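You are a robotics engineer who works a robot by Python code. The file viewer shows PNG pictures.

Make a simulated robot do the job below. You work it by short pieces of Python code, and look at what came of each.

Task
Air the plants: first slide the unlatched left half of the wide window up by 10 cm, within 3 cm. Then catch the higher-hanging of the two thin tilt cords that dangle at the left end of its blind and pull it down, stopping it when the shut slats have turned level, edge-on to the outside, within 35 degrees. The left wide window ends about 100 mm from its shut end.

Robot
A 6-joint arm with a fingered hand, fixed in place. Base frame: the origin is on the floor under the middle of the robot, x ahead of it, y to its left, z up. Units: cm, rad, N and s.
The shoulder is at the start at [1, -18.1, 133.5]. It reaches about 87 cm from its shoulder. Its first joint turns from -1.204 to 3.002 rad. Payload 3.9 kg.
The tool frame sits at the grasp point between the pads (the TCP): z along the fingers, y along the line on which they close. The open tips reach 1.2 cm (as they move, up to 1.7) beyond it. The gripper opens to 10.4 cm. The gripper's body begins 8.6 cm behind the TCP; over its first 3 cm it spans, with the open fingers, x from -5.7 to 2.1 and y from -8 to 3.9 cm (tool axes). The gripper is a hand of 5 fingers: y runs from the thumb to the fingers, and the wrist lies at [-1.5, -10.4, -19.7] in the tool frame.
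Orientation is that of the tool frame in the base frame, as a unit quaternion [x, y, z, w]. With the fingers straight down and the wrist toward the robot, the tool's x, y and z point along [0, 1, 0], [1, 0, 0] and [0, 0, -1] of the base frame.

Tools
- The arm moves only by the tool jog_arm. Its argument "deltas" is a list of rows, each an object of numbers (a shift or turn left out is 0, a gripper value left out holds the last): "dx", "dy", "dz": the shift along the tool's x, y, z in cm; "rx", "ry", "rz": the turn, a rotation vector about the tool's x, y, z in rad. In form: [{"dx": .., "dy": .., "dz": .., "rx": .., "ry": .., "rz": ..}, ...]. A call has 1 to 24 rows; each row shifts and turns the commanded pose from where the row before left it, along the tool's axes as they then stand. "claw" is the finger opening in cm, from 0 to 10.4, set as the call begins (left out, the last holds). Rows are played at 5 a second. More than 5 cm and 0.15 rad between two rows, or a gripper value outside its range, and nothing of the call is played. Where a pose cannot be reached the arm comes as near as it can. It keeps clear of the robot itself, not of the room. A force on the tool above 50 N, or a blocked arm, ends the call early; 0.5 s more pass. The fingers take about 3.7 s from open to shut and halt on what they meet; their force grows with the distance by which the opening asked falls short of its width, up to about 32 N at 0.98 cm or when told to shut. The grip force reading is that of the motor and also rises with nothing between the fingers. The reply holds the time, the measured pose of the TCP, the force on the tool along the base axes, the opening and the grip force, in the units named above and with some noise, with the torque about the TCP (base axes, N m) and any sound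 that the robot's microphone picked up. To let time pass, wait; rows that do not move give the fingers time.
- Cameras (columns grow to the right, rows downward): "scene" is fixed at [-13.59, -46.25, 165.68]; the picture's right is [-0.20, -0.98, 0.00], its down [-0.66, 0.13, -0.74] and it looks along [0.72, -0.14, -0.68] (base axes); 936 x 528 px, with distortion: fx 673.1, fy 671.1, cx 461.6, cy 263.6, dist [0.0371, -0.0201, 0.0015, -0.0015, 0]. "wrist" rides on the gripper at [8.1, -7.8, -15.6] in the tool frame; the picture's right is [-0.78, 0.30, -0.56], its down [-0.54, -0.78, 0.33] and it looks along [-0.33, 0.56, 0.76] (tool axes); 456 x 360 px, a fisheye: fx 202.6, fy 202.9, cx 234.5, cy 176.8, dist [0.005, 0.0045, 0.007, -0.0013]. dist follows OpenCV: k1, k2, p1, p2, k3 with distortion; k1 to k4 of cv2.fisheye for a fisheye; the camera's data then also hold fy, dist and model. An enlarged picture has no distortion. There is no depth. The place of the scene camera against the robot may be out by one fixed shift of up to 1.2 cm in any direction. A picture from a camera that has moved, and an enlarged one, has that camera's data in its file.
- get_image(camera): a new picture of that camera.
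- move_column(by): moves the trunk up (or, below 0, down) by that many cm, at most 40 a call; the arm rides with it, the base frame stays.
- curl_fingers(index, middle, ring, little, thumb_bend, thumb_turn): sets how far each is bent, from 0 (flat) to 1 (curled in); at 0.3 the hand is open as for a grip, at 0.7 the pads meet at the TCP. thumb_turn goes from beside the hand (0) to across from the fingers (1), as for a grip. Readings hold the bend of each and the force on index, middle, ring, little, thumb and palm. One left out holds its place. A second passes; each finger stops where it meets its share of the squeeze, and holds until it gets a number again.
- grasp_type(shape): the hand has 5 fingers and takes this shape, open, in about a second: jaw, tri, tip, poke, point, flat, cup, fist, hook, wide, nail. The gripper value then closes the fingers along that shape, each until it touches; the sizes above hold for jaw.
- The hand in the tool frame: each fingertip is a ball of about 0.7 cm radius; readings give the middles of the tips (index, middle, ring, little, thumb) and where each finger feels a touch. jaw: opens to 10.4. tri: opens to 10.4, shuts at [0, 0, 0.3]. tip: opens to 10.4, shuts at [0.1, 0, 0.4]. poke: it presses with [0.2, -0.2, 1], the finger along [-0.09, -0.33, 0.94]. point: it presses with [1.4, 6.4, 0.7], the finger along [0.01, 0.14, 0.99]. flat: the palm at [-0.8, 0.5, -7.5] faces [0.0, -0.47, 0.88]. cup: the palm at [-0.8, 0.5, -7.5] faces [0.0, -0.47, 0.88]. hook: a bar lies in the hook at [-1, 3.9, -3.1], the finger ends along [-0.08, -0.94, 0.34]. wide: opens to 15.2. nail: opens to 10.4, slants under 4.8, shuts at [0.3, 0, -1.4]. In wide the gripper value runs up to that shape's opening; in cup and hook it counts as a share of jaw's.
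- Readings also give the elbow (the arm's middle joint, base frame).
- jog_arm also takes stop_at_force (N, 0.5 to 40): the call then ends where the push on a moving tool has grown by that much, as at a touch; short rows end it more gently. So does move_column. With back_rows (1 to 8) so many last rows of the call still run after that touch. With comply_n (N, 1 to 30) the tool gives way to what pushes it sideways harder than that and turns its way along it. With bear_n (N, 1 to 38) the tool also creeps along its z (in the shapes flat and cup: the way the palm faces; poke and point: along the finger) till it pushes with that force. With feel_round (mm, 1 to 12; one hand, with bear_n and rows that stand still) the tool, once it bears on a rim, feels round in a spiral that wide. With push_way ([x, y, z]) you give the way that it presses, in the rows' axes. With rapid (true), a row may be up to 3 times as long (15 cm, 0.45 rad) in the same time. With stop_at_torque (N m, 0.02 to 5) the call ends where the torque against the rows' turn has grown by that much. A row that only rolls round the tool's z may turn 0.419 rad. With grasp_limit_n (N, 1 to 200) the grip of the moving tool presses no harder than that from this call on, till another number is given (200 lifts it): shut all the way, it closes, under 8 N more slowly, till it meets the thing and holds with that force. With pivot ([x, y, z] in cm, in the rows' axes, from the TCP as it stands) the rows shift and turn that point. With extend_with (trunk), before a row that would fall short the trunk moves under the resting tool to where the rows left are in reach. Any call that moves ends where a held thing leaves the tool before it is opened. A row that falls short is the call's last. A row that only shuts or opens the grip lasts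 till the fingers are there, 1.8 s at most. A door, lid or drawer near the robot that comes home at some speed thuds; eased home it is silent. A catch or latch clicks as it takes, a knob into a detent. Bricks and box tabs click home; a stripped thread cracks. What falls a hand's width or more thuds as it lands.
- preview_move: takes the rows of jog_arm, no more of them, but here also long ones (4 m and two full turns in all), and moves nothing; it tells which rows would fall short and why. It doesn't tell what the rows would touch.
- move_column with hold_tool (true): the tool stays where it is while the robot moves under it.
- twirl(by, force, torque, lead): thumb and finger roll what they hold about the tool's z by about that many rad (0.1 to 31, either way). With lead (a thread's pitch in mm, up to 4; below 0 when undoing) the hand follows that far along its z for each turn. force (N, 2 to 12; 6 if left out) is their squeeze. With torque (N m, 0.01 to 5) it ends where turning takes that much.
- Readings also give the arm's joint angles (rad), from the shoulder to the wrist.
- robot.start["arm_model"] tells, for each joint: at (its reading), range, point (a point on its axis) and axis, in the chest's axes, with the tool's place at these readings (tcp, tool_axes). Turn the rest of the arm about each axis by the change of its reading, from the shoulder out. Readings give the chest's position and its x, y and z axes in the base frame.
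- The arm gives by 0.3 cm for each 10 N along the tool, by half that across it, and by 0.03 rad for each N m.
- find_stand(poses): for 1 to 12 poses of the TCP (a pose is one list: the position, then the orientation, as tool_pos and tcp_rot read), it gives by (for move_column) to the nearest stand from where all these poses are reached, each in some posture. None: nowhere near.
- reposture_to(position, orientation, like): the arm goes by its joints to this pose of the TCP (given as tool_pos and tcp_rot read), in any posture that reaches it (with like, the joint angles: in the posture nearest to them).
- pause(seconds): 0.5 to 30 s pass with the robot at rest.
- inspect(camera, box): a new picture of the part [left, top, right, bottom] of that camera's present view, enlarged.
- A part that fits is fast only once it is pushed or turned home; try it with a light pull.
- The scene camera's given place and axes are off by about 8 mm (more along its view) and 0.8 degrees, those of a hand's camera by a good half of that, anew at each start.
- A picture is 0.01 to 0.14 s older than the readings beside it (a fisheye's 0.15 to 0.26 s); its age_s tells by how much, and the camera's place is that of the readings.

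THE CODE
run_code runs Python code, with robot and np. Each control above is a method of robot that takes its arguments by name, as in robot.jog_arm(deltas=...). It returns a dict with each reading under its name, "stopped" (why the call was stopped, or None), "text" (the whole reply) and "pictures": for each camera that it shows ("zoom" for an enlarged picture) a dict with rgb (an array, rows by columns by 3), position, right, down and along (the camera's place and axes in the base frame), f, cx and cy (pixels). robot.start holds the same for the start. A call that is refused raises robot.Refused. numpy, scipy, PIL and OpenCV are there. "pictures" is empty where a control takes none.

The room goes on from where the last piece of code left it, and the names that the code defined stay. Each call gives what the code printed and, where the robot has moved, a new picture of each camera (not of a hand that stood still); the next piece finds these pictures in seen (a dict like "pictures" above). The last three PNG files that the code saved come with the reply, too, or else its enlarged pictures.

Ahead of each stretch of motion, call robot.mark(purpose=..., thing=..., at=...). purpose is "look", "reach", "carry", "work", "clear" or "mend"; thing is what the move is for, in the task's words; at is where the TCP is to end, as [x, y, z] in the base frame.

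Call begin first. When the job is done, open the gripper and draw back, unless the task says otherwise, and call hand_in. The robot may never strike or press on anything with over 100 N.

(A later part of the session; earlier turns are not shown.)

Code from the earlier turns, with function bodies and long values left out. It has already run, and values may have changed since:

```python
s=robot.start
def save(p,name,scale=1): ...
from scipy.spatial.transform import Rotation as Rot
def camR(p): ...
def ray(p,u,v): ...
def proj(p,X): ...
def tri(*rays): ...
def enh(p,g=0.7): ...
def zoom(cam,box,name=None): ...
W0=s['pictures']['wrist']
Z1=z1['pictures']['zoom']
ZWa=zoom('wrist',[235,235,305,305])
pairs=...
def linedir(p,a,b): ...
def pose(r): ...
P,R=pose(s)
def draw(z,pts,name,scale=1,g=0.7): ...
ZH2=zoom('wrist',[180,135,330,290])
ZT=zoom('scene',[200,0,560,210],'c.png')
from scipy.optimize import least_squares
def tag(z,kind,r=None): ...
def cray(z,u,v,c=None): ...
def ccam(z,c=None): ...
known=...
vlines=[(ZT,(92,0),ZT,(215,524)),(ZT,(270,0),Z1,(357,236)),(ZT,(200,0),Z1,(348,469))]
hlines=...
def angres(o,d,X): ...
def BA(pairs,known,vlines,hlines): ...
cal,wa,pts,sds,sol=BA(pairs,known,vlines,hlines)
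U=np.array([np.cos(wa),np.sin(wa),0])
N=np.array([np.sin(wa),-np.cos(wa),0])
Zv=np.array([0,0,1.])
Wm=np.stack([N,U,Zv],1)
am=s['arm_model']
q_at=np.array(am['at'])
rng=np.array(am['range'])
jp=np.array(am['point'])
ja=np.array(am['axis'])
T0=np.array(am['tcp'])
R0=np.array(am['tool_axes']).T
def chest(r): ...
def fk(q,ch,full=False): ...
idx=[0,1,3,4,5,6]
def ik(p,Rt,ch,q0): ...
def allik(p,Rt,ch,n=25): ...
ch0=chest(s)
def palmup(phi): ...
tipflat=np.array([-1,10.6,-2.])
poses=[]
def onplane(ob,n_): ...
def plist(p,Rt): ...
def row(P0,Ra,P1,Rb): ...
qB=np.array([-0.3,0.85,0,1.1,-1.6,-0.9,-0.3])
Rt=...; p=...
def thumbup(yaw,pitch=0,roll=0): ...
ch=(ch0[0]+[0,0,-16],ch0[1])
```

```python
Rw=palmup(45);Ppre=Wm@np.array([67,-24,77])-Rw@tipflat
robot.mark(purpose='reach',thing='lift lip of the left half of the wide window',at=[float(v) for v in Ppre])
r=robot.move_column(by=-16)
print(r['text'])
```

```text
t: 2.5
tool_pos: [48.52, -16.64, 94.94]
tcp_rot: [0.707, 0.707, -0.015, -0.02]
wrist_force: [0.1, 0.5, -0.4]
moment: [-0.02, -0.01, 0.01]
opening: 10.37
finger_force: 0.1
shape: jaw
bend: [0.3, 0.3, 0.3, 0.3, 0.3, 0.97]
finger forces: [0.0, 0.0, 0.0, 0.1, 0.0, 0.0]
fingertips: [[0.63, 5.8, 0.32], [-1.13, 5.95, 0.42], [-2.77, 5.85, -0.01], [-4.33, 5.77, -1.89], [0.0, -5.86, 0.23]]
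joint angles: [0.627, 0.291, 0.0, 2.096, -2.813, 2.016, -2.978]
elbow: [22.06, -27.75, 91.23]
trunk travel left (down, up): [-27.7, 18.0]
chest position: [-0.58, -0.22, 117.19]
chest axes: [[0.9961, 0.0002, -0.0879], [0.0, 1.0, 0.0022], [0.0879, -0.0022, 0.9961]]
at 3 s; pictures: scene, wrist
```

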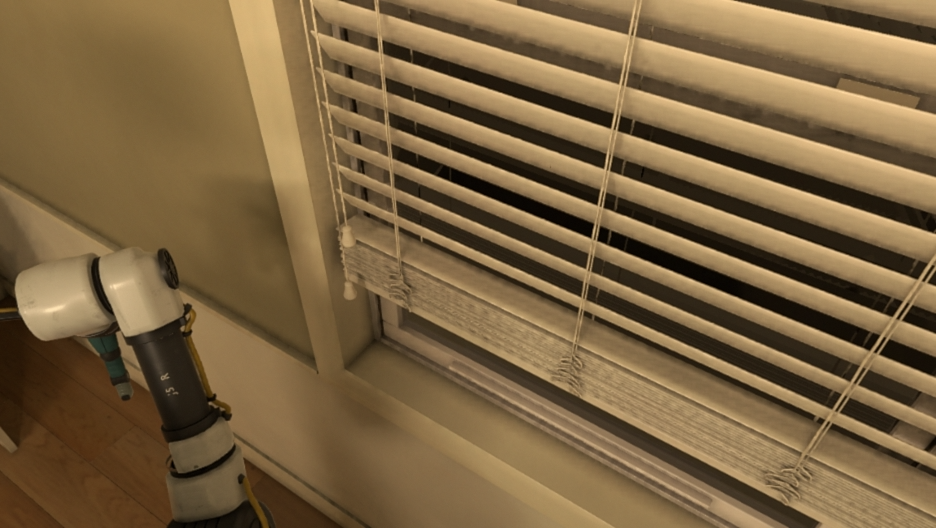

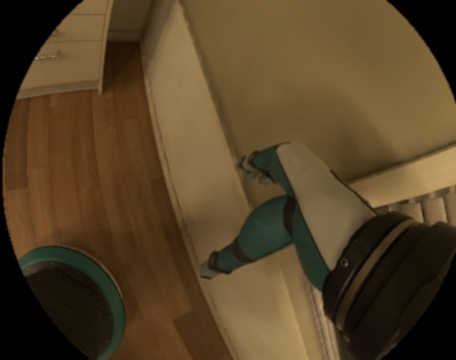

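```python
r1=r;ch1=chest(r1);q1=np.array(r1['joint angles']);P1,R1=pose(r1)
print(fk(q1,ch1)[0],P1)
tips1=P1+np.array(r1['fingertips'])@R1.T
ZH3=tag(zoom('scene',[70,340,190,420]),'s');draw(ccam(ZH3),tips1,'a.png')
ZW1=tag(zoom('wrist',[250,225,385,360]),'w',r1);draw(ccam(ZW1),np.array(list(pts.values())),'b.png',2)
qp,e=ik(Ppre,Rw,ch1,qB);print(qp,e)
handpts=np.array([[0.6,5.9,0.3],[-4.3,5.7,-1.9],[0,-6,0.2],[8.1,-7.8,-15.6],[-1.5,-10.4,-19.7],tipflat])
for t in np.linspace(0,1,11):
    p,Rr,js=fk(q1+(qp-q1)*t,ch1,True);H=(p+handpts@Rr.T)@Wm
    d=(Ppre-P1)/np.linalg.norm(Ppre-P1)
    print(round(t,1),p@Wm,'max n',H[:,0].max().round(1),'off line',np.linalg.norm(np.cross(p-P1,d)).round(1),'elbow',js[3])
```

```text
[ 48.302 -16.193  95.163] [ 48.52 -16.64  94.94]
[-0.769  0.922  0.     1.484 -1.397 -1.197 -0.432] 3.327626458201787e-14
0.0 [45.399 23.113 95.163] max n 53.6 off line 0.4 elbow [ 22.148 -27.534  91.31 ]
0.1 [45.731 25.753 91.392] max n 54.9 off line 4.0 elbow [ 18.139 -29.516  89.544]
0.2 [45.574 27.402 88.64 ] max n 55.7 off line 7.0 elbow [ 13.977 -31.452  88.503]
0.3 [45.869 27.659 86.973] max n 56.5 off line 8.7 elbow [  9.805 -33.335  88.191]
0.4 [47.358 26.157 86.078] max n 57.8 off line 9.5 elbow [  5.758 -35.157  88.587]
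0.5 [50.256 22.537 85.437] max n 59.5 off line 9.9 elbow [  1.965 -36.911  89.64 ]
0.6 [54.127 16.519 84.661] max n 61.6 off line 10.5 elbow [ -1.458 -38.589  91.279]
0.7 [58.041  8.087 83.768] max n 63.7 off line 10.6 elbow [ -4.415 -40.185  93.41 ]
0.8 [60.931 -2.332 83.233] max n 65.5 off line 9.4 elbow [ -6.828 -41.693  95.922]
0.9 [ 61.99  -13.797  83.761] max n 66.8 off line 5.9 elbow [ -8.647 -43.106  98.694]
1.0 [ 60.919 -25.     85.91 ] max n 67.0 off line 0.0 elbow [ -9.847 -44.42  101.596]
at 3 s; pictures: a.png, b.png
```

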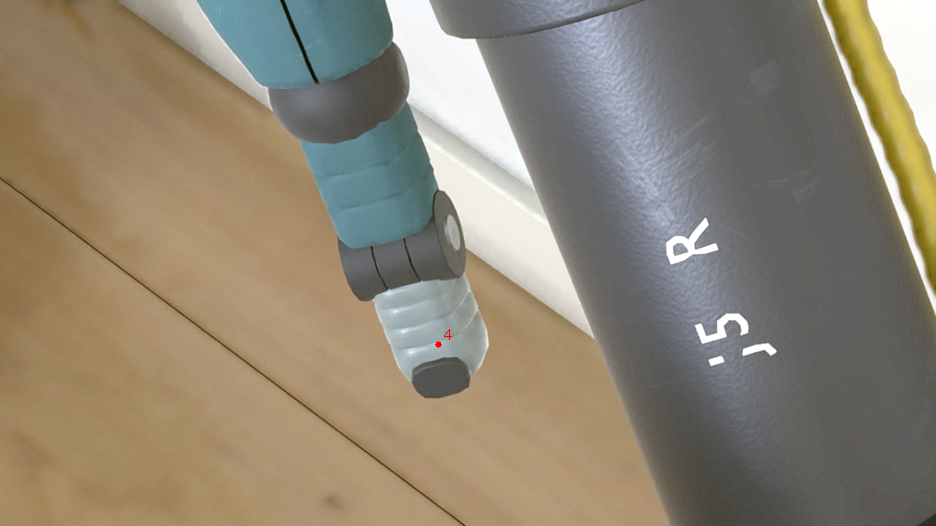

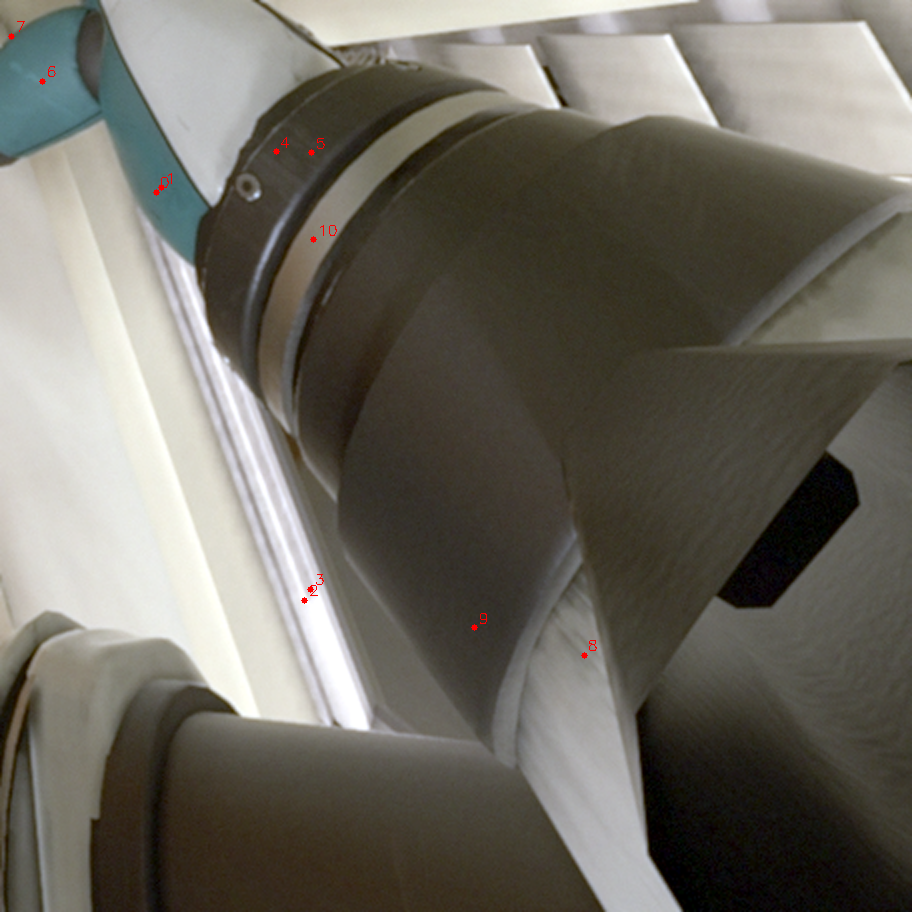

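```python
known.append(((ZH3,438,345),tips1[4]))
r=robot.grasp_type(shape='flat');print(r['fingertips'],r['bend'])
r=robot.reposture_to(position=[float(v) for v in Ppre],orientation=[float(v) for v in Rot.from_matrix(Rw).as_quat()],like=[float(v) for v in qp])
print(r['text'])
```

```text
[[1.04, 9.07, -1.93], [-1.02, 10.32, -1.59], [-3.15, 9.38, -1.88], [-5.41, 7.19, -3.22], [4.73, 5.26, -4.42]] [0.03, 0.02, 0.03, 0.05, 0.32, 0.1]
Traceback (most recent call last):
  File "code12", line 4, in <module>
    r=robot.reposture_to(position=[float(v) for v in Ppre],orientation=[float(v) for v in Rot.from_matrix(Rw).as_quat()],like=[float(v) for v in qp])
Refused: it found no way there; nothing moved
at 3 s; pictures: scene, wrist
```

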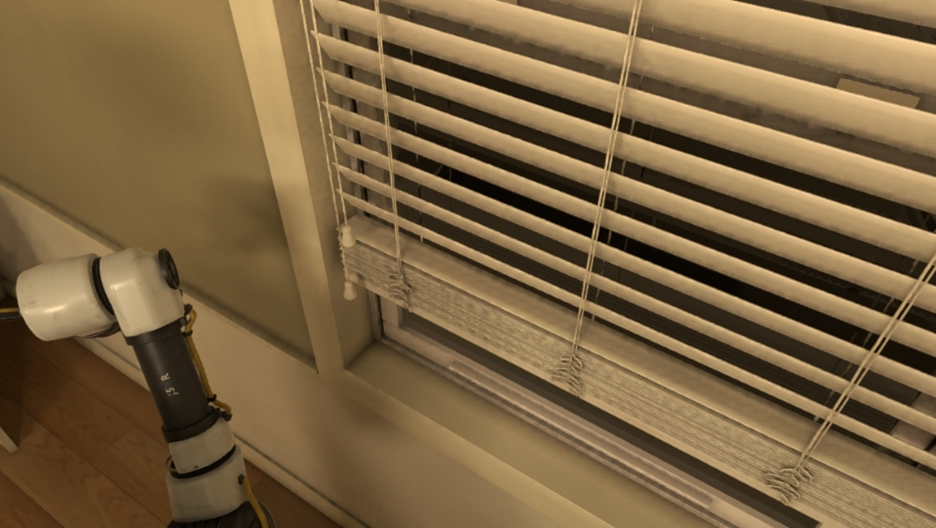

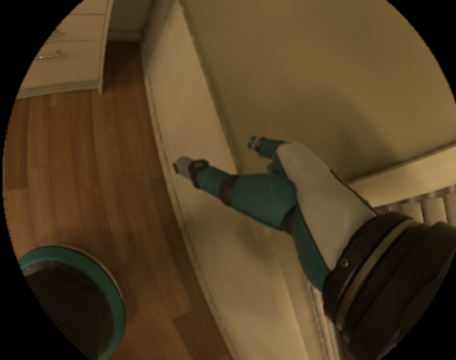

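```python
r2=r;P1,R1=pose(r2);q1=np.array(r2['joint angles']);ch1=chest(r2);print(q1)
tipflat=np.array([-1.02,10.32,-1.59])
for n_,z_ in((67,77),(69,75),(72,73),(81.6,71),(81.6,82.5),(72,80)):
    p=Wm@np.array([n_,-24,z_])-Rw@tipflat
    print(n_,z_,robot.find_stand(poses=[plist(p,Rw)])['text'],ik(p,Rw,ch1,qB))
def rows_from(P0,R0_,seq):
    out=[]
    for p,Rr in seq: out.append(row(P0,R0_,p,Rr));P0,R0_=p,Rr
    return out
seq=[fk(q1+(qp-q1)*t,ch1) for t in np.linspace(0,1,25)[1:]]
rows=rows_from(P1,R1,seq)
def mags(rows): return [(round(float(np.linalg.norm([w['dx'],w['dy'],w['dz']])),1),round(float(np.linalg.norm([w['rx'],w['ry'],w['rz']])),3)) for w in rows]
print(mags(rows))
print(robot.preview_move(deltas=rows)['text'])
```

```text
[ 0.625  0.291  0.     2.094 -2.815  2.014 -2.978]
67 77 by: 0.0 (array([-0.754,  0.904,  0.   ,  1.468, -1.419, -1.186, -0.426]), np.float64(2.904870263324765e-14))
69 75 by: 0.0 (array([-0.633,  0.848,  0.   ,  1.337, -1.51 , -1.099, -0.377]), np.float64(1.633985260213273e-13))
72 73 by: 0.0 (array([-0.484,  0.806,  0.   ,  1.165, -1.625, -1.008, -0.296]), np.float64(1.5550145341290208e-10))
81.6 71 by: -10.0 (array([-0.052,  0.78 ,  0.   ,  0.666, -2.019, -0.833,  0.008]), np.float64(4.573091158112291e-14))
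81.6 82.5 by: 0.0 (array([-0.469,  1.077,  0.   ,  1.2  , -1.339, -0.898, -0.362]), np.float64(4.2325213911623924e-14))
72 80 by: 0.0 (array([-0.746,  1.046,  0.   ,  1.451, -1.281, -1.162, -0.418]), np.float64(1.2421420719712275e-12))
[(2.0, 0.11), (1.9, 0.121), (1.6, 0.13), (1.4, 0.138), (1.1, 0.146), (0.8, 0.153), (0.6, 0.159), (0.7, 0.164), (1.0, 0.168), (1.4, 0.171), (1.8, 0.173), (2.3, 0.174), (2.7, 0.174), (3.1, 0.173), (3.5, 0.171), (3.9, 0.168), (4.2, 0.164), (4.4, 0.159), (4.6, 0.154), (4.7, 0.149), (4.8, 0.143), (4.8, 0.137), (4.8, 0.132), (4.7, 0.128)]
every row is in reach
fingertips at the last pose, as now bent (base frame): [[27.6, -65.4, 78.4], [29.9, -64.7, 77.8], [30.8, -62.5, 78.1], [30.7, -59.3, 78.8], [21.9, -64.7, 79.3]]
at 3 s; pictures: scene, wrist
```

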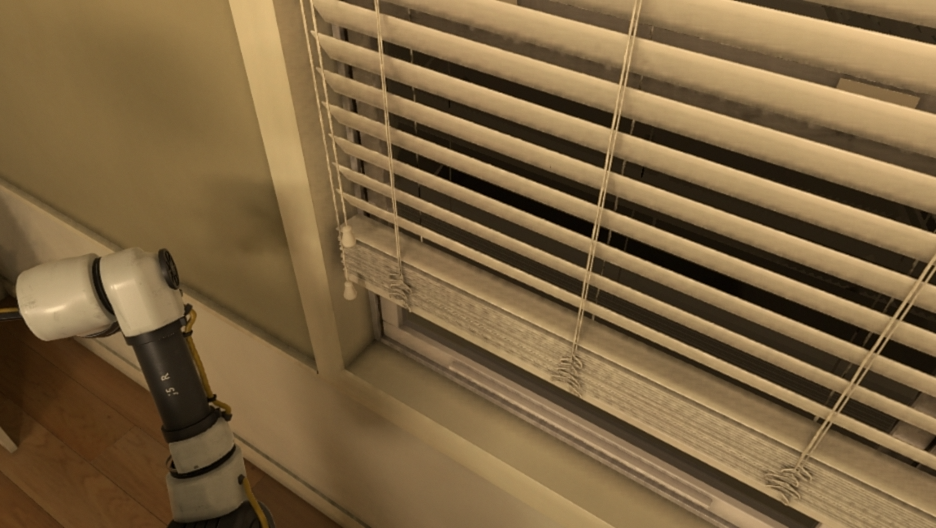

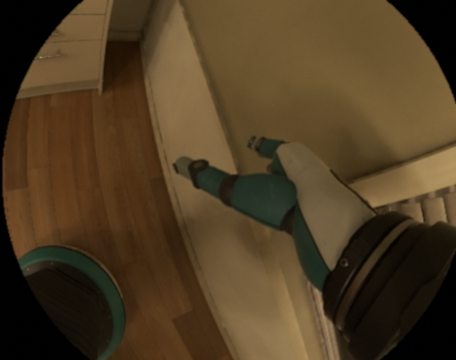

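```python
Ct=R.T@camR(W0);Cp=R.T@(W0['position']-P)
def wcam(p,Rr):
    z=dict(W0);z['position']=p+Rr@Cp;z['right'],z['down'],z['along']=(Rr@Ct).T;return z
Ppre=Wm@np.array([68,-24,76.5])-Rw@tipflat
qp,e=ik(Ppre,Rw,ch1,qB)
T=np.array([[70.6,6.6,105],[70.6,8,93.7],[81,-2,73],[81,-24,73]])@Wm.T
for t in np.linspace(0.2,1,17):
    p,Rr=fk(q1+(qp-q1)*t,ch1);z=wcam(p,Rr)
    print(round(t,2),(q1+(qp-q1)*t)[5].round(2),z['position']@Wm,proj(z,T).round(0).tolist())
```

```text
0.2 1.38 [ 39.969  22.68  106.118] [[516.0, 129.0], [453.0, 176.0], [415.0, 226.0], [458.0, 275.0]]
0.25 1.22 [ 41.509  21.387 104.988] [[526.0, 69.0], [468.0, 134.0], [437.0, 197.0], [491.0, 242.0]]
0.3 1.06 [ 43.184  19.642 103.77 ] [[519.0, -4.0], [471.0, 84.0], [453.0, 160.0], [519.0, 198.0]]
0.35 0.91 [ 44.949  17.433 102.397] [[481.0, -85.0], [456.0, 28.0], [460.0, 117.0], [539.0, 144.0]]
0.4 0.75 [ 46.731  14.76  100.825] [[403.0, -159.0], [418.0, -28.0], [453.0, 70.0], [546.0, 82.0]]
0.45 0.59 [48.43  11.639 99.032] [[282.0, -199.0], [352.0, -69.0], [432.0, 25.0], [536.0, 13.0]]
0.5 0.43 [49.937  8.105 97.027] [[145.0, -174.0], [264.0, -78.0], [395.0, -11.0], [503.0, -54.0]]
0.55 0.27 [51.147  4.21  94.851] [[38.0, -86.0], [176.0, -43.0], [345.0, -32.0], [447.0, -111.0]]
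0.6 0.11 [51.972  0.027 92.567] [[-8.0, 27.0], [115.0, 27.0], [292.0, -31.0], [373.0, -144.0]]
0.65 -0.04 [52.35  -4.355 90.256] [[-6.0, 127.0], [93.0, 105.0], [246.0, -8.0], [292.0, -145.0]]
0.7 -0.2 [52.263 -8.838 88.007] [[25.0, 202.0], [103.0, 172.0], [217.0, 30.0], [224.0, -116.0]]
0.75 -0.36 [ 51.729 -13.319  85.9  ] [[67.0, 254.0], [130.0, 222.0], [207.0, 73.0], [179.0, -66.0]]
0.8 -0.52 [ 50.808 -17.705  84.006] [[112.0, 287.0], [166.0, 255.0], [215.0, 112.0], [162.0, -11.0]]
0.85 -0.68 [ 49.59  -21.92   82.375] [[158.0, 307.0], [205.0, 276.0], [236.0, 143.0], [168.0, 38.0]]
0.9 -0.84 [ 48.186 -25.911  81.038] [[201.0, 317.0], [243.0, 287.0], [264.0, 164.0], [191.0, 76.0]]
0.95 -0.99 [ 46.718 -29.651  80.012] [[242.0, 319.0], [281.0, 290.0], [296.0, 176.0], [223.0, 102.0]]
1.0 -1.15 [ 45.302 -33.142  79.303] [[279.0, 315.0], [315.0, 287.0], [329.0, 179.0], [258.0, 114.0]]
at 3 s; pictures: none, as the robot has not moved
```

```python
pv=robot.preview_move(deltas=[dict(dx=0)]);print(pv['text']);print(P1+np.array(r2['fingertips'])@R1.T)
def resample(fn,t0,t1,ds=4.5,da=0.14):
    ts=np.linspace(t0,t1,200);ps=[fn(t) for t in ts]
    c=np.concatenate([[0],np.cumsum([max(np.linalg.norm(b[0]-a[0])/ds,Rot.from_matrix(a[1].T@b[1]).magnitude()/da) for a,b in zip(ps[:-1],ps[1:])])])
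    n=int(np.ceil(c[-1]))
    return [fn(t) for t in np.interp(np.linspace(0,c[-1],n+1)[1:],c,ts)]
swing=lambda t:fk(q1+(qp-q1)*t,ch1)
seq=resample(swing,0,0.77)
rows=rows_from(P1,R1,seq);print(len(rows),mags(rows))
pv=robot.preview_move(deltas=rows);print(pv['text'])
if 'every row' in pv['text'] and len(rows)<=24:
    robot.mark(purpose='reach',thing='lift lip of the left half of the wide window',at=[float(v) for v in Ppre])
    r=robot.jog_arm(deltas=rows);print(r['text']);print(seq[-1][0],q1+(qp-q1)*0.77)
```

```text
every row is in reach
fingertips at the last pose, as now bent (base frame): [[57.6, -15.4, 96.4], [58.8, -17.5, 96.0], [57.9, -19.7, 96.5], [55.9, -21.9, 97.8], [53.9, -11.8, 99.2]]
[[ 57.597 -15.51   96.382]
 [ 58.827 -17.567  95.967]
 [ 57.903 -19.699  96.292]
 [ 55.784 -21.967  97.729]
 [ 53.919 -11.834  99.083]]
21 [(2.5, 0.136), (2.0, 0.138), (1.6, 0.138), (1.3, 0.138), (1.0, 0.138), (0.7, 0.138), (0.6, 0.138), (0.7, 0.138), (0.8, 0.138), (1.0, 0.138), (1.3, 0.138), (1.5, 0.138), (1.8, 0.138), (2.1, 0.138), (2.4, 0.138), (2.6, 0.138), (2.9, 0.138), (3.2, 0.138), (3.5, 0.138), (3.7, 0.138), (4.0, 0.138)]
every row is in reach
fingertips at the last pose, as now bent (base frame): [[45.5, -48.1, 74.9], [46.6, -46.7, 73.2], [46.2, -44.4, 72.8], [44.7, -41.5, 73.0], [41.1, -49.7, 78.4]]
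t: 9.0
tool_pos: [43.71, -42.71, 82.59]
tcp_rot: [0.465, -0.263, 0.715, -0.452]
wrist_force: [0.1, 0.0, -0.1]
moment: [-0.03, -0.02, 0.0]
opening: 0.0
finger_force: 0.0
shape: flat
bend: [0.01, 0.0, 0.0, 0.02, 0.7, 0.0]
finger forces: [0.0, 0.1, 0.0, 0.0, 0.0, 0.1]
fingertips: [[1.06, 9.24, -2.18], [-1.07, 10.61, -1.89], [-3.24, 9.69, -2.49], [-5.5, 7.31, -3.28], [4.11, 5.66, -4.75]]
joint angles: [-0.414, 0.752, 0.0, 1.606, -1.707, -0.424, -1.063]
elbow: [-5.77, -40.62, 94.3]
joints allow a turn about the tool's z of: [0.175, -2.443]
trunk travel left (down, up): [-27.7, 18.0]
chest position: [-0.62, -0.42, 117.19]
chest axes: [[0.9963, 0.0003, -0.0862], [0.0, 1.0, 0.0036], [0.0862, -0.0035, 0.9963]]
[ 43.78  -42.834  82.296] [-0.404  0.754  0.     1.578 -1.757 -0.424 -1.002]
at 9 s; pictures: scene, wrist
```

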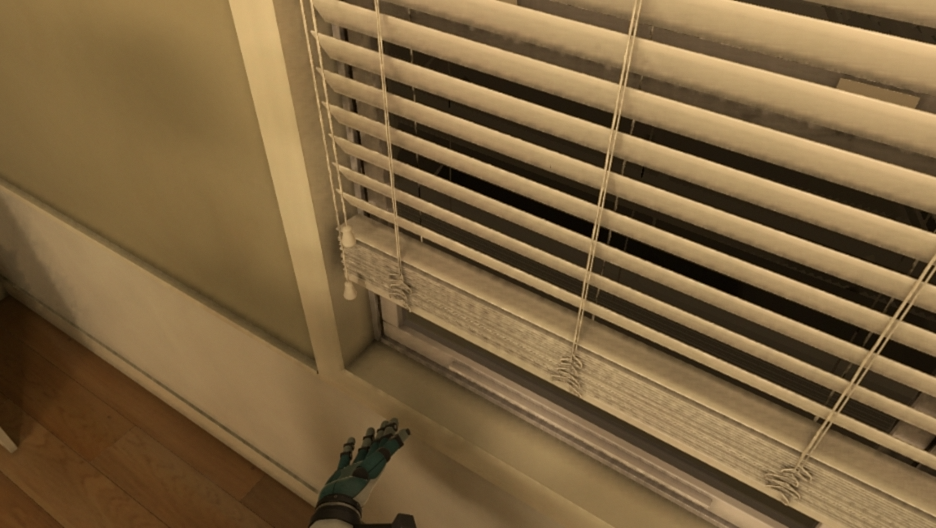

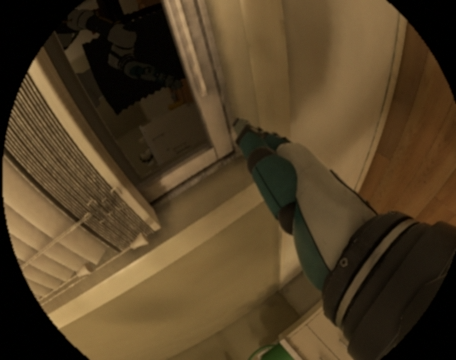

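```python
r3=r;P3,R3=pose(r3);tips3=P3+np.array(r3['fingertips'])@R3.T
A3=tag(zoom('wrist',[60,190,170,300]),'w',r3);save(enh(A3),'a.png',2)
B3=tag(zoom('wrist',[165,65,285,185]),'w',r3);save(enh(B3),'b.png',2)
ZH4=tag(zoom('scene',[320,400,440,480]),'s');draw(ccam(ZH4),tips3,'c.png')
for k in pts: print(k,proj(ccam(A3),pts[k])*2,proj(ccam(B3),pts[k])*2)
print(proj(ccam(ZH4),tips3))
```

```text
lipL_front [[1077.776 -397.803]] [[347.242 238.429]]
lipL_back [[1060.778 -407.055]] [[321.137 224.221]]
lipR_front [[11113.767 35216.647]] [[15760.233 54934.097]]
lipR_back [[ 37354.62 121158.33]] [[ 56060.196 186920.911]]
low tassel [[769.509 277.63 ]] [[-126.186 1275.74 ]]
low tassel top [[699.538 324.378]] [[-233.646 1347.534]]
casing corner [[1339.282  -27.475]] [[748.856 807.168]]
dado corner [[1385.368   48.627]] [[819.633 924.044]]
mid ladder [[-4118.399 -2807.06 ]] [[-7632.897 -3461.639]]
loop [[-3883.79 -4244.24]] [[-7272.591 -5668.821]]
loop1 [[619.828  22.26 ]] [[-356.061  883.55 ]]
[[533.641 143.251]
 [479.309 156.561]
 [386.138 204.504]
 [258.606 261.332]
 [602.195 216.52 ]]
at 9 s; pictures: a.png, b.png, c.png
```

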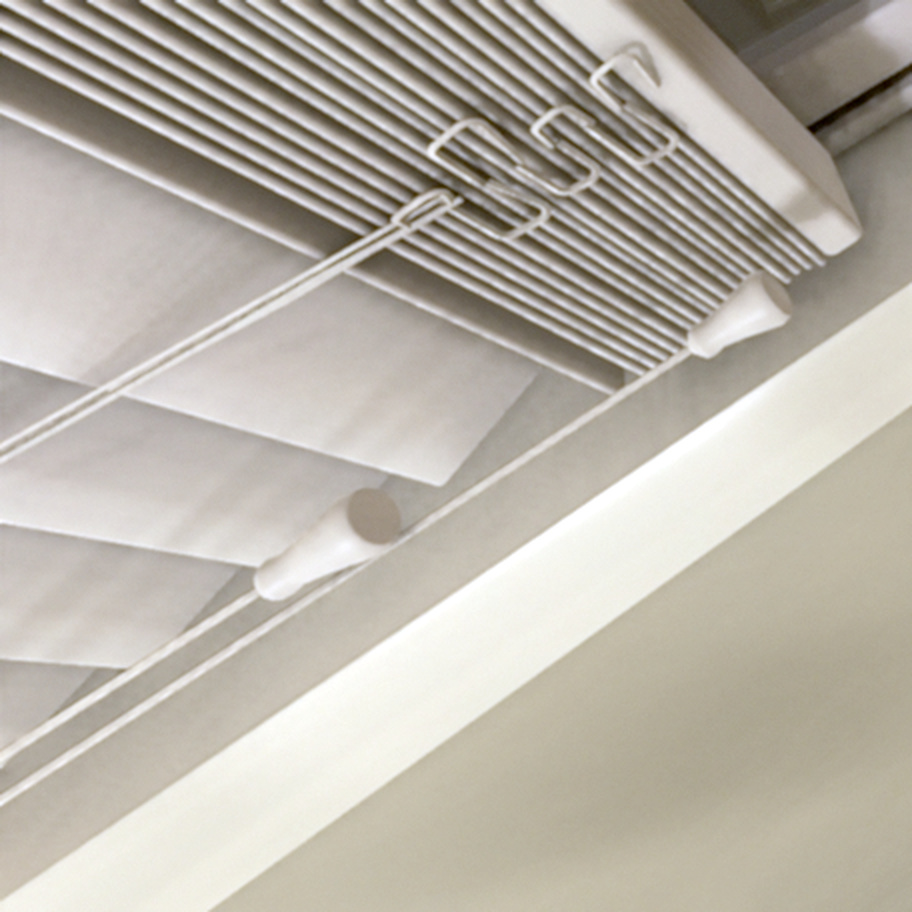

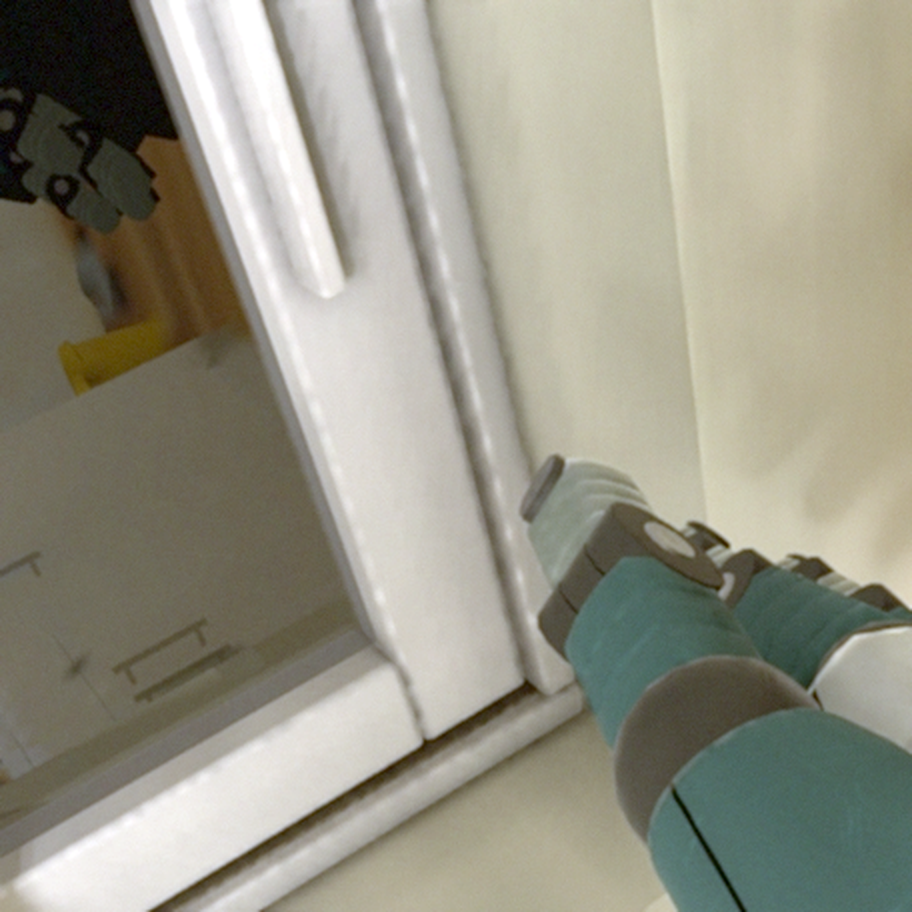

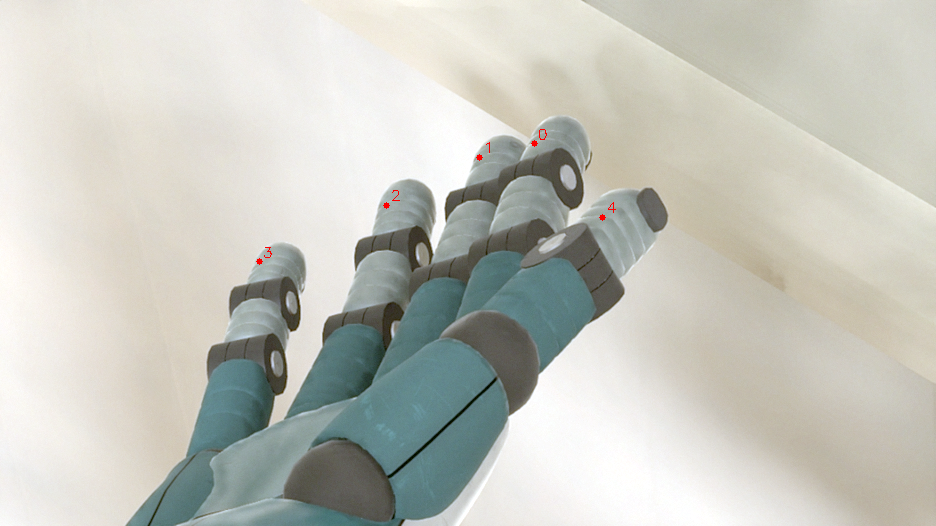

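```python
Z5=tag(zoom('scene',[310,215,400,305],'a.png'),'s')
Z6=tag(zoom('scene',[335,295,470,385],'b.png'),'s')
C3=tag(zoom('wrist',[20,170,130,310]),'w',r3);save(enh(C3),'c.png',2)
```

```text
at 9 s; pictures: a.png, b.png, c.png
```

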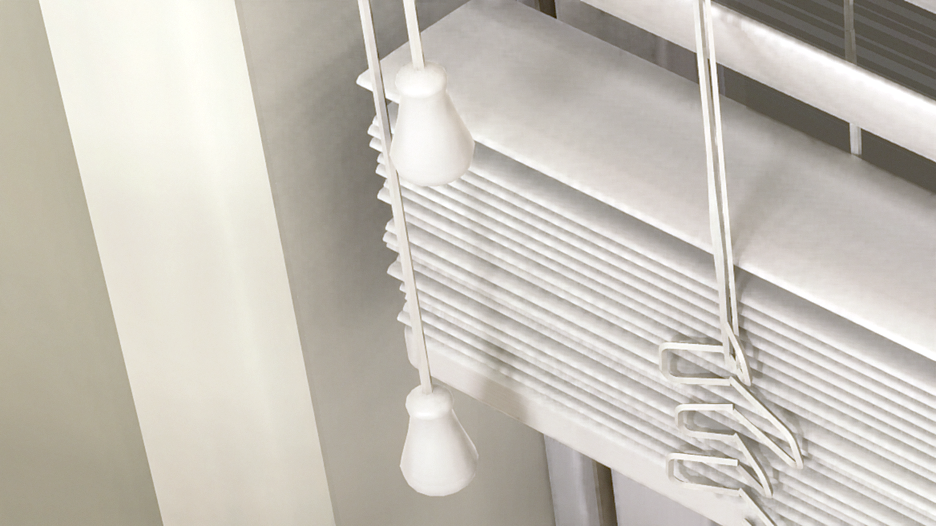

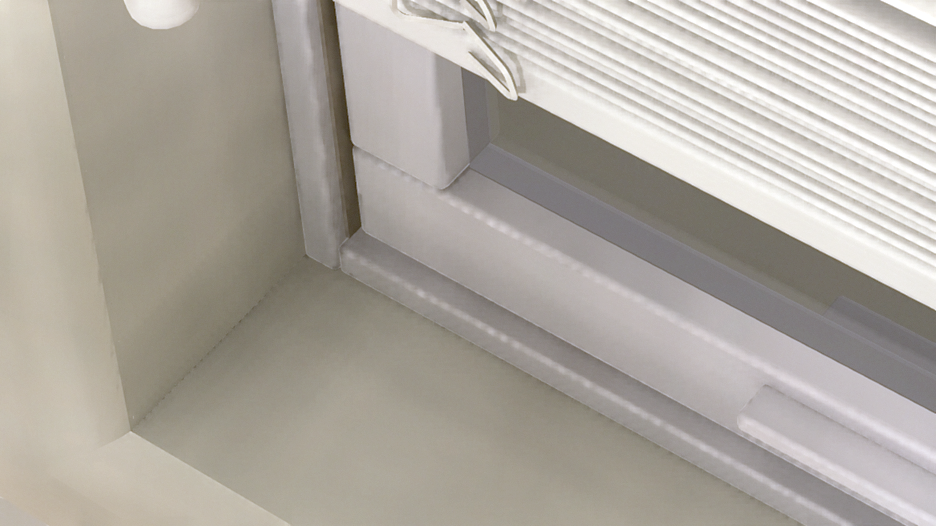

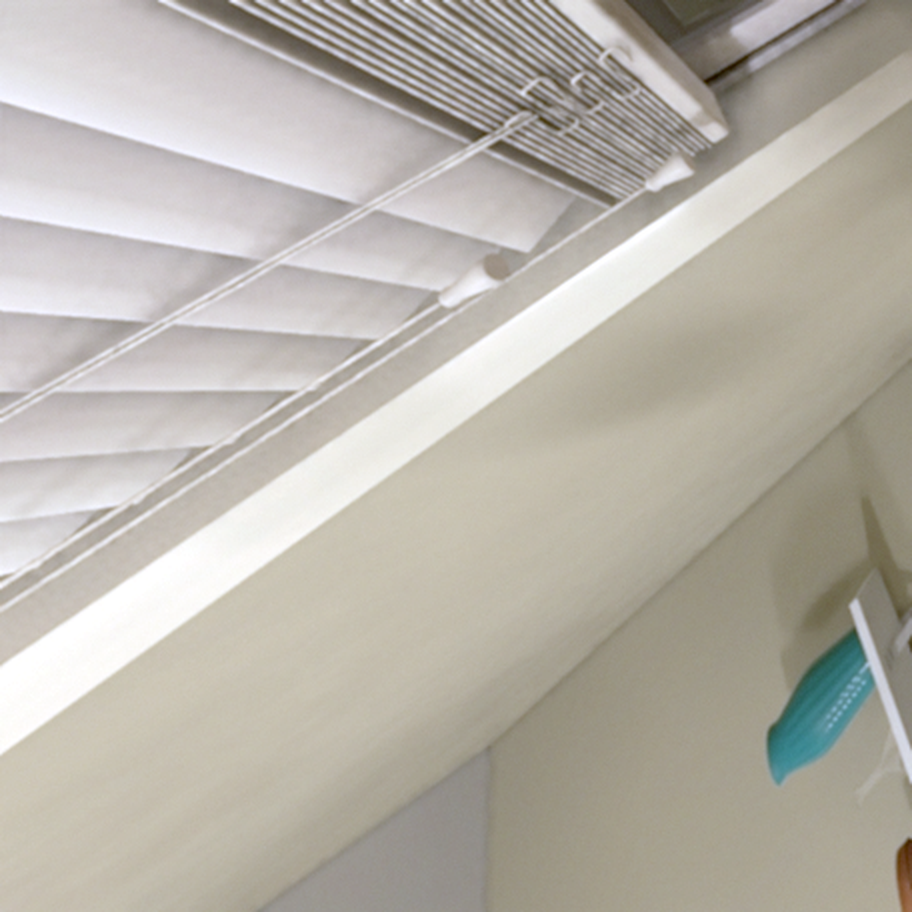

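```python
pairs={k:list(v) for k,v in pairs.items()}
pairs['lipL_front'].append((B3,326/2,295/2))
pairs.pop('low tassel');pairs.pop('dado corner')
pairs['low tassel top']=[(Z5,427,391),(ZWa,606/2,233/2),(A3,693/2,348/2)]
pairs['low tassel bot']=[(Z5,440,468),(A3,777/2,295/2)]
pairs['hi tassel top']=[(Z5,419,67),(A3,261/2,590/2)]
pairs['hi tassel bot']=[(Z5,433,157),(A3,375/2,516/2)]
pairs['loop1'].append((A3,626/2,57/2))
pairs['loop2']=[(Z5,799,466),(A3,468/2,121/2)]
pairs['sash TL']=[(Z6,354,147),(B3,424/2,741/2)]
pairs['sash BL']=[(Z6,362,229),(B3,525/2,682/2)]
pairs['sash inner']=[(Z6,441,190),(B3,393/2,662/2)]
pairs['sill corner']=[(Z6,306,255),(B3,588/2,708/2)]
pairs['frame lip top']=[(Z6,342,250),(B3,546/2,693/2)]
pairs['stack top corner']=[(Z5,357,81),(A3,617/2,393/2)]
pairs['rail corner']=[(Z5,410,362),(A3,860/2,235/2)]
known+= [((ZH4,558,143),tips3[0]),((ZH4,500,162),tips3[1]),((ZH4,407,206),tips3[2]),((ZH4,281,265),tips3[3]),((ZH4,624,217),tips3[4])]
vlines+=[(C3,(0,665/2),C3,(911/2,49/2)),(C3,(0,610/2),C3,(645/2,188/2))]
cal,wa,pts,sds,sol=BA(pairs,known,vlines,hlines)
print(cal,np.degrees(wa),sol.cost)
U=np.array([np.cos(wa),np.sin(wa),0]);N=np.array([np.sin(wa),-np.cos(wa),0]);Wm=np.stack([N,U,Zv],1)
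for k in pts: print(k,'n,u,z',pts[k]@Wm,sds[k],np.round(tri(*[cray(*o) for o in pairs[k]])[1],2))
for ob,X in known:
    o,d=cray(*ob);print(np.linalg.norm(np.cross(d,X-o)).round(2),end=' ')
```

```text
[ 0.271  1.28   2.091 -0.023  0.001 -0.001  0.395 -0.13  -0.636 -0.003
 -0.004 -0.009] 45.12422041360096 26.072468823599884
lipL_front n,u,z [79.558 -2.679 74.714] [0.24  0.146 0.159] [0.19 0.2  0.17]
lipL_back n,u,z [81.074 -2.755 74.127] [0.273 0.258 0.39 ] [0.04 0.04]
lipR_front n,u,z [ 79.83  -46.35   74.071] [0.242 0.399 0.495] [0.08 0.08]
lipR_back n,u,z [ 81.124 -46.348  74.279] [0.245 0.405 0.496] [0.11 0.11]
low tassel top n,u,z [69.935  7.319 96.68 ] [0.153 0.072 0.114] [0.06 0.08 0.07]
casing corner n,u,z [72.192 13.934 69.894] [0.293 0.209 0.451] [0.07 0.07]
mid ladder n,u,z [ 73.753 -25.37   98.39 ] [0.201 0.244 0.275] [0.04 0.04]
loop n,u,z [ 73.241 -27.616  93.064] [0.206 0.255 0.304] [0.09 0.09]
loop1 n,u,z [73.053 -0.829 92.797] [0.163 0.087 0.105] [0.16 0.2  0.14]
low tassel bot n,u,z [69.877  7.279 93.99 ] [0.251 0.079 0.122] [0.05 0.05]
hi tassel top n,u,z [ 69.895   5.866 107.502] [0.218 0.087 0.166] [0.03 0.03]
hi tassel bot n,u,z [ 69.988   5.946 104.756] [0.22  0.084 0.159] [0.03 0.03]
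loop2 n,u,z [73.002 -1.423 96.423] [0.224 0.095 0.133] [0.04 0.04]
sash TL n,u,z [80.618 11.684 75.77 ] [0.461 0.101 0.184] [0.03 0.03]
sash BL n,u,z [80.67  11.81  71.894] [0.513 0.103 0.241] [0.03 0.03]
sash inner n,u,z [80.704  8.445 75.832] [0.444 0.11  0.181] [0.01 0.  ]
sill corner n,u,z [79.904 13.546 70.279] [0.541 0.1   0.27 ] [0.03 0.03]
frame lip top n,u,z [79.846 11.924 71.655] [0.513 0.1   0.246] [0.02 0.02]
stack top corner n,u,z [ 73.736  11.701 101.605] [0.26  0.089 0.145] [0.1 0.1]
rail corner n,u,z [73.673 11.603 92.138] [0.292 0.085 0.116] [0.03 0.03]
0.15 0.07 0.07 0.04 0.1 0.17 0.16 0.05 0.09 0.06 0.2
at 9 s; pictures: none, as the robot has not moved
```

```python
def toolplane(ob,x):
    z=ob[0];o,d=cray(*ob);o=z['R'].T@(o-z['P']);d=z['R'].T@d;return o+d*(x-o[0])/d[0]
for x in (1.3,1.6,1.9): print(x,'DIP',toolplane((ZH2,357/2,150/2),x),'PIP',toolplane((ZH2,411/2,128/2),x))
for x in (1.6,1.9,2.2): print(x,'flat DIP',toolplane((ZH4,569,177),x))
print(toolplane((ZH2,347/2,177/2),0.63))
tipj=np.array([-1.13,5.95,0.42]);ch=chest(r3)
for phi in (0,10,20):
    for n_,z_ in((75,73.5),(80.2,72.9),(80.2,84),(72,82)):
        Rt=palmup(phi);p=Wm@np.array([n_,-24.5,z_])-Rt@tipj
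        q,e=ik(p,Rt,ch,qB);print(phi,n_,z_,q,round(e,2),fk(q,ch,True)[2][5]@Wm,robot.find_stand(poses=[plist(p,Rt)])['text'])
```

```text
1.3 DIP [ 1.3    5.477 -0.986] PIP [ 1.3    4.994 -3.023]
1.6 DIP [ 1.6    4.889 -1.667] PIP [ 1.6    4.427 -3.614]
1.9 DIP [ 1.9    4.301 -2.347] PIP [ 1.9    3.861 -4.205]
Traceback (most recent call last):
  File "code19", line 5, in <module>
    for x in (1.6,1.9,2.2): print(x,'flat DIP',toolplane((ZH4,569,177),x))
                                               ~~~~~~~~~^^^^^^^^^^^^^^^^^
  File "code19", line 3, in toolplane
    z=ob[0];o,d=cray(*ob);o=z['R'].T@(o-z['P']);d=z['R'].T@d;return o+d*(x-o[0])/d[0]
                            ~^^^^^
KeyError: 'R'
at 9 s; pictures: none, as the robot has not moved
```

```python
tag(ZH4,'s',r3)
for x in (1.6,1.9,2.2): print(x,'flat DIP',toolplane((ZH4,569,177),x))
print('flat little',toolplane((ZH4,292,303),-4.3),toolplane((ZH4,277,364),-3.9),toolplane((ZH4,281,265),-5.5))
print(toolplane((ZH2,347/2,177/2),0.63))
tipj=np.array([-1.13,5.95,0.42]);ch=chest(r3)
for phi in (0,10,20,30):
    for n_,z_ in((75,73.5),(80.2,72.9),(80.2,84),(72,82)):
        Rt=palmup(phi);p=Wm@np.array([n_,-24.5,z_])-Rt@tipj
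        q,e=ik(p,Rt,ch,qB);print(phi,n_,z_,q,round(e,2),fk(q,ch,True)[2][5]@Wm,robot.find_stand(poses=[plist(p,Rt)])['text'])
```

```text
1.6 flat DIP [ 1.6    8.481 -2.965]
1.9 flat DIP [ 1.9    7.862 -3.055]
2.2 flat DIP [ 2.2    7.244 -3.145]
flat little [-4.3    5.5   -4.398] [-3.9    3.705 -5.829] [-5.5    7.407 -3.239]
[0.63  5.934 0.504]
0 75 73.5 [-0.886  1.424  0.     1.449 -0.448 -0.51  -0.669] 0.2 [ 54.879 -24.009  89.666] by: 10.0
0 80.2 72.9 [-0.325  1.053  0.     1.306  0.008 -0.445 -1.685] 0.0 [ 60.043 -24.123  89.295] by: 0.0
0 80.2 84 [-0.573  1.424  0.     1.457  0.036 -0.61  -1.262] 4.01 [ 61.991 -20.738  97.068] by: 10.0
0 72 82 [-0.788  1.384  0.     1.666 -0.281 -0.918 -0.924] 6.5 [ 52.881 -18.249  91.37 ] by: 10.0
10 75 73.5 [-0.644  1.131  0.     1.393 -0.723 -0.545 -0.794] 0.0 [ 52.302 -24.128  86.144] by: 0.0
10 80.2 72.9 [-0.318  0.978  0.     1.162 -0.675 -0.345 -1.096] 0.0 [ 57.502 -24.126  85.544] by: 0.0
10 80.2 84 [-0.717  1.428  0.     1.406 -0.461 -0.645 -0.742] 3.09 [ 58.641 -21.919  93.287] by: 10.0
10 72 82 [-0.932  1.408  0.     1.62  -0.582 -0.983 -0.594] 4.78 [ 49.857 -20.671  88.639] by: 10.0
20 75 73.5 [-0.526  0.984  0.     1.27  -1.116 -0.589 -0.596] 0.0 [ 50.452 -24.129  82.011] by: 0.0
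20 80.2 72.9 [-0.271  0.931  0.     1.017 -1.329 -0.395 -0.507] 0.0 [ 55.652 -24.129  81.411] by: 0.0
20 80.2 84 [-0.831  1.449  0.     1.385 -0.721 -0.773 -0.439] 1.42 [ 56.136 -23.298  90.747] by: 10.0
20 72 82 [-1.032  1.43   0.     1.593 -0.746 -1.087 -0.403] 2.56 [ 47.815 -22.63   87.046] by: 10.0
30 75 73.5 [-0.41   0.873  0.     1.117 -1.484 -0.678 -0.368] 0.0 [ 49.347 -24.13   77.619] by: 0.0
30 80.2 72.9 [-0.177  0.858  0.     0.866 -1.744 -0.542 -0.186] 0.0 [ 54.547 -24.131  77.02 ] by: 0.0
30 80.2 84 [-0.649  1.246  0.     1.326 -0.995 -0.772 -0.46 ] 0.0 [ 54.547 -24.129  88.119] by: 0.0
30 72 82 [-1.103  1.445  0.     1.577 -0.838 -1.191 -0.294] 0.03 [ 46.352 -24.118  86.083] by: 0.0
at 9 s; pictures: scene, wrist
```

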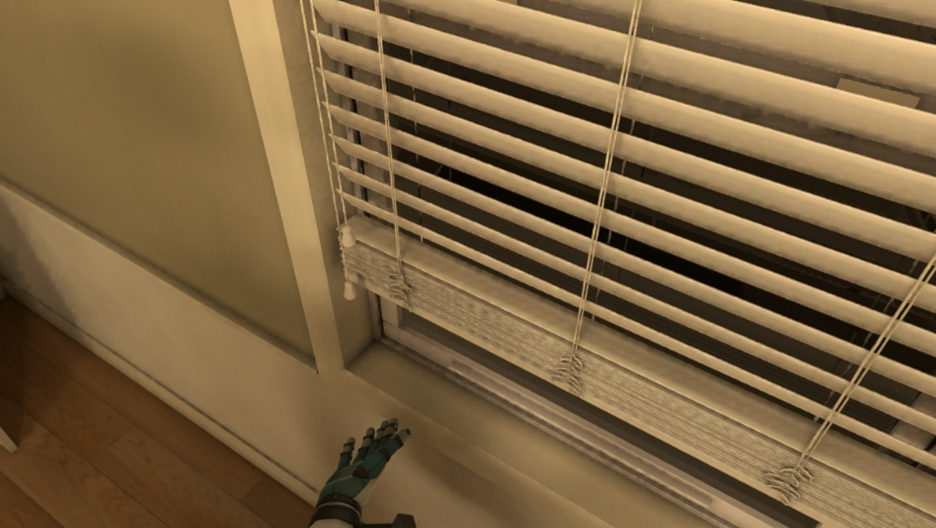

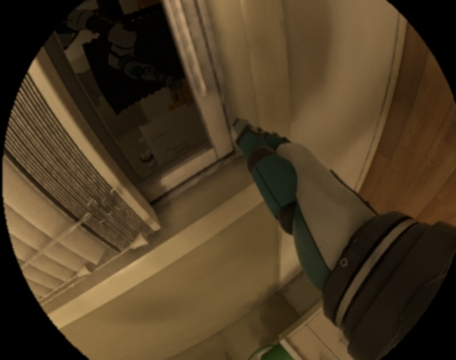

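```python
r=robot.curl_fingers(index=0.18,middle=0.2,ring=0.2,little=0.2,thumb_bend=0.3,thumb_turn=0.3);print(r['text'])
r4=r;ft=np.array(r['fingertips']);P4,R4=pose(r4);q4=np.array(r4['joint angles']);ch=chest(r4)
Rw=Rot.from_rotvec([0,0,np.radians(-3)]).as_matrix()@palmup(31)
print((ft-ft[1])@Rw.T@Wm)
def wp(n_,u_,z_): return Wm@np.array([n_,u_,z_])-Rw@ft[1]
qa,_=ik(wp(67,-24,75.5),Rw,ch,qB);qb,_=ik(wp(76.5,-24.5,73.4),Rw,ch,qB)
bez=lambda t:fk((1-t)**2*q4+2*t*(1-t)*qa+t*t*qb,ch)
seq=[bez(t) for t in np.linspace(0,1,15)[1:]**1.15]
for p,Rr in seq: 
    H=(p+ft@Rr.T)@Wm;print(H[1],H[:,0].max().round(1),H[:,2].min().round(1))
rows=rows_from(P4,R4,seq);print(mags(rows));print(robot.preview_move(deltas=rows)['text'])
```

```text
t: 10.3
tool_pos: [43.71, -42.7, 82.58]
tcp_rot: [0.465, -0.263, 0.715, -0.451]
wrist_force: [0.6, 0.4, -0.1]
mean force: [0.1, -0.09, 0.08]
moment: [0.03, 0.0, 0.0]
opening: 12.07
finger_force: 0.0
shape: fingers
bend: [0.2, 0.19, 0.2, 0.2, 0.33, 0.29]
finger forces: [0.0, 0.1, 0.0, 0.0, 0.1, 0.1]
fingertips: [[0.78, 7.19, -0.3], [-1.19, 7.82, -0.01], [-2.91, 7.41, -0.56], [-5.01, 6.31, -2.28], [9.02, -3.02, -3.58]]
joint angles: [-0.414, 0.752, 0.0, 1.606, -1.709, -0.424, -1.063]
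elbow: [-5.77, -40.62, 94.3]
trunk travel left (down, up): [-27.7, 18.0]
chest position: [-0.62, -0.42, 117.19]
chest axes: [[0.9963, 0.0003, -0.0862], [0.0, 1.0, 0.0035], [0.0862, -0.0035, 0.9963]]
[[-0.675 -1.937  0.391]
 [ 0.     0.     0.   ]
 [-0.592  1.753  0.068]
 [-2.52   3.957  0.125]
 [-9.166 -9.744  7.453]]
[65.484 -0.801 75.879] 65.9 74.6
[65.966 -3.324 75.589] 66.3 74.6
[66.503 -5.952 75.3  ] 66.7 74.5
[67.083 -8.58  75.035] 67.2 74.4
[ 67.704 -11.136  74.809] 67.7 74.3
[ 68.371 -13.563  74.634] 68.4 74.3
[ 69.094 -15.816  74.507] 69.1 74.3
[ 69.887 -17.858  74.423] 69.9 74.3
[ 70.759 -19.661  74.364] 70.8 74.3
[ 71.722 -21.204  74.307] 71.7 74.3
[ 72.78  -22.473  74.221] 72.8 74.2
[ 73.934 -23.453  74.07 ] 73.9 74.1
[ 75.178 -24.134  73.813] 75.2 73.8
[ 76.5 -24.5  73.4] 76.5 73.4
[(2.1, 0.074), (2.7, 0.09), (2.8, 0.089), (2.8, 0.085), (2.7, 0.079), (2.5, 0.072), (2.4, 0.065), (2.2, 0.057), (2.0, 0.05), (1.8, 0.042), (1.6, 0.034), (1.5, 0.026), (1.4, 0.018), (1.5, 0.013)]
every row is in reach
fingertips at the last pose, as now bent (base frame): [[35.2, -72.4, 73.8], [37.0, -71.6, 73.4], [37.9, -69.9, 73.5], [38.0, -66.9, 73.5], [23.6, -71.9, 80.9]]
at 10 s; pictures: scene, wrist
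```

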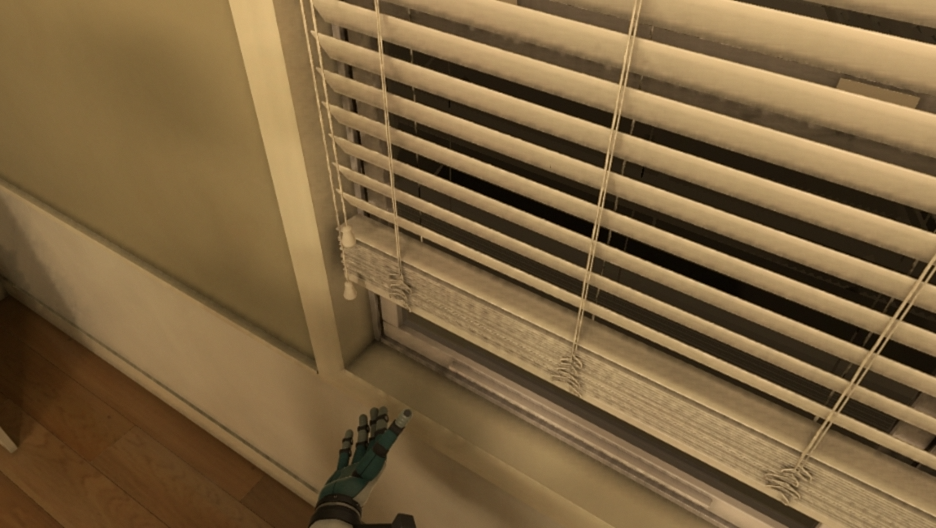

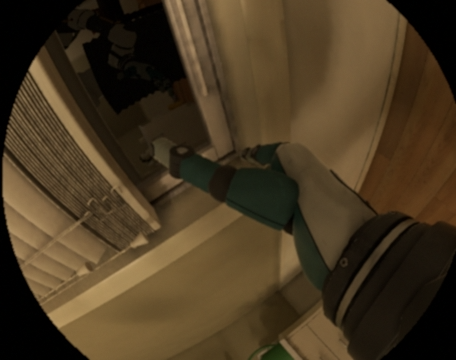

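```python
robot.mark(purpose='reach',thing='lift lip of the left half of the wide window',at=[float(v) for v in wp(80.1,-24.5,73)])
r=robot.jog_arm(deltas=rows);print(r['text'])
r5=r;P5,R5=pose(r5);tips5=P5+np.array(r5['fingertips'])@R5.T;print(tips5@Wm)
A5=tag(zoom('wrist',[190,100,300,210]),'w',r5)
L=np.array([[79.6,u,74.6] for u in (-28,-24.5,-21)]+[[80.8,u,71.8] for u in (-28,-24.5,-21)])@Wm.T
draw(ccam(A5),np.vstack([tips5,L]),'a.png',2)
S5=tag(zoom('scene',[470,390,630,528]),'s',r5);draw(ccam(S5),np.vstack([tips5,L]),'b.png')
```

```text
t: 13.6
tool_pos: [33.45, -69.38, 80.11]
tcp_rot: [0.179, -0.458, 0.812, -0.314]
wrist_force: [1.0, 0.6, -0.8]
moment: [-0.01, -0.02, 0.02]
opening: 13.52
finger_force: 0.0
shape: fingers
bend: [0.2, 0.2, 0.2, 0.2, 0.29, 0.29]
finger forces: [0.0, 0.0, 0.0, 0.0, 0.0, 0.1]
fingertips: [[0.78, 7.19, -0.3], [-1.17, 7.56, 0.0], [-2.91, 7.41, -0.56], [-5.01, 6.31, -2.28], [9.2, -4.75, -4.26]]
joint angles: [-0.398, 0.88, 0.0, 1.162, -1.361, -0.714, -0.496]
elbow: [-3.94, -43.43, 96.97]
joints allow a turn about the tool's z of: [1.396, -1.396]
trunk travel left (down, up): [-27.7, 18.0]
chest position: [-0.63, -0.53, 117.25]
chest axes: [[0.9963, 0.0003, -0.0863], [0.0, 1.0, 0.0043], [0.0863, -0.0043, 0.9963]]
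[[ 76.069 -26.528  73.8  ]
 [ 76.61  -24.602  73.632]
 [ 76.137 -22.838  73.466]
 [ 74.199 -20.642  73.513]
 [ 66.123 -34.456  82.007]]
at 14 s; pictures: scene, wrist, a.png, b.png
```

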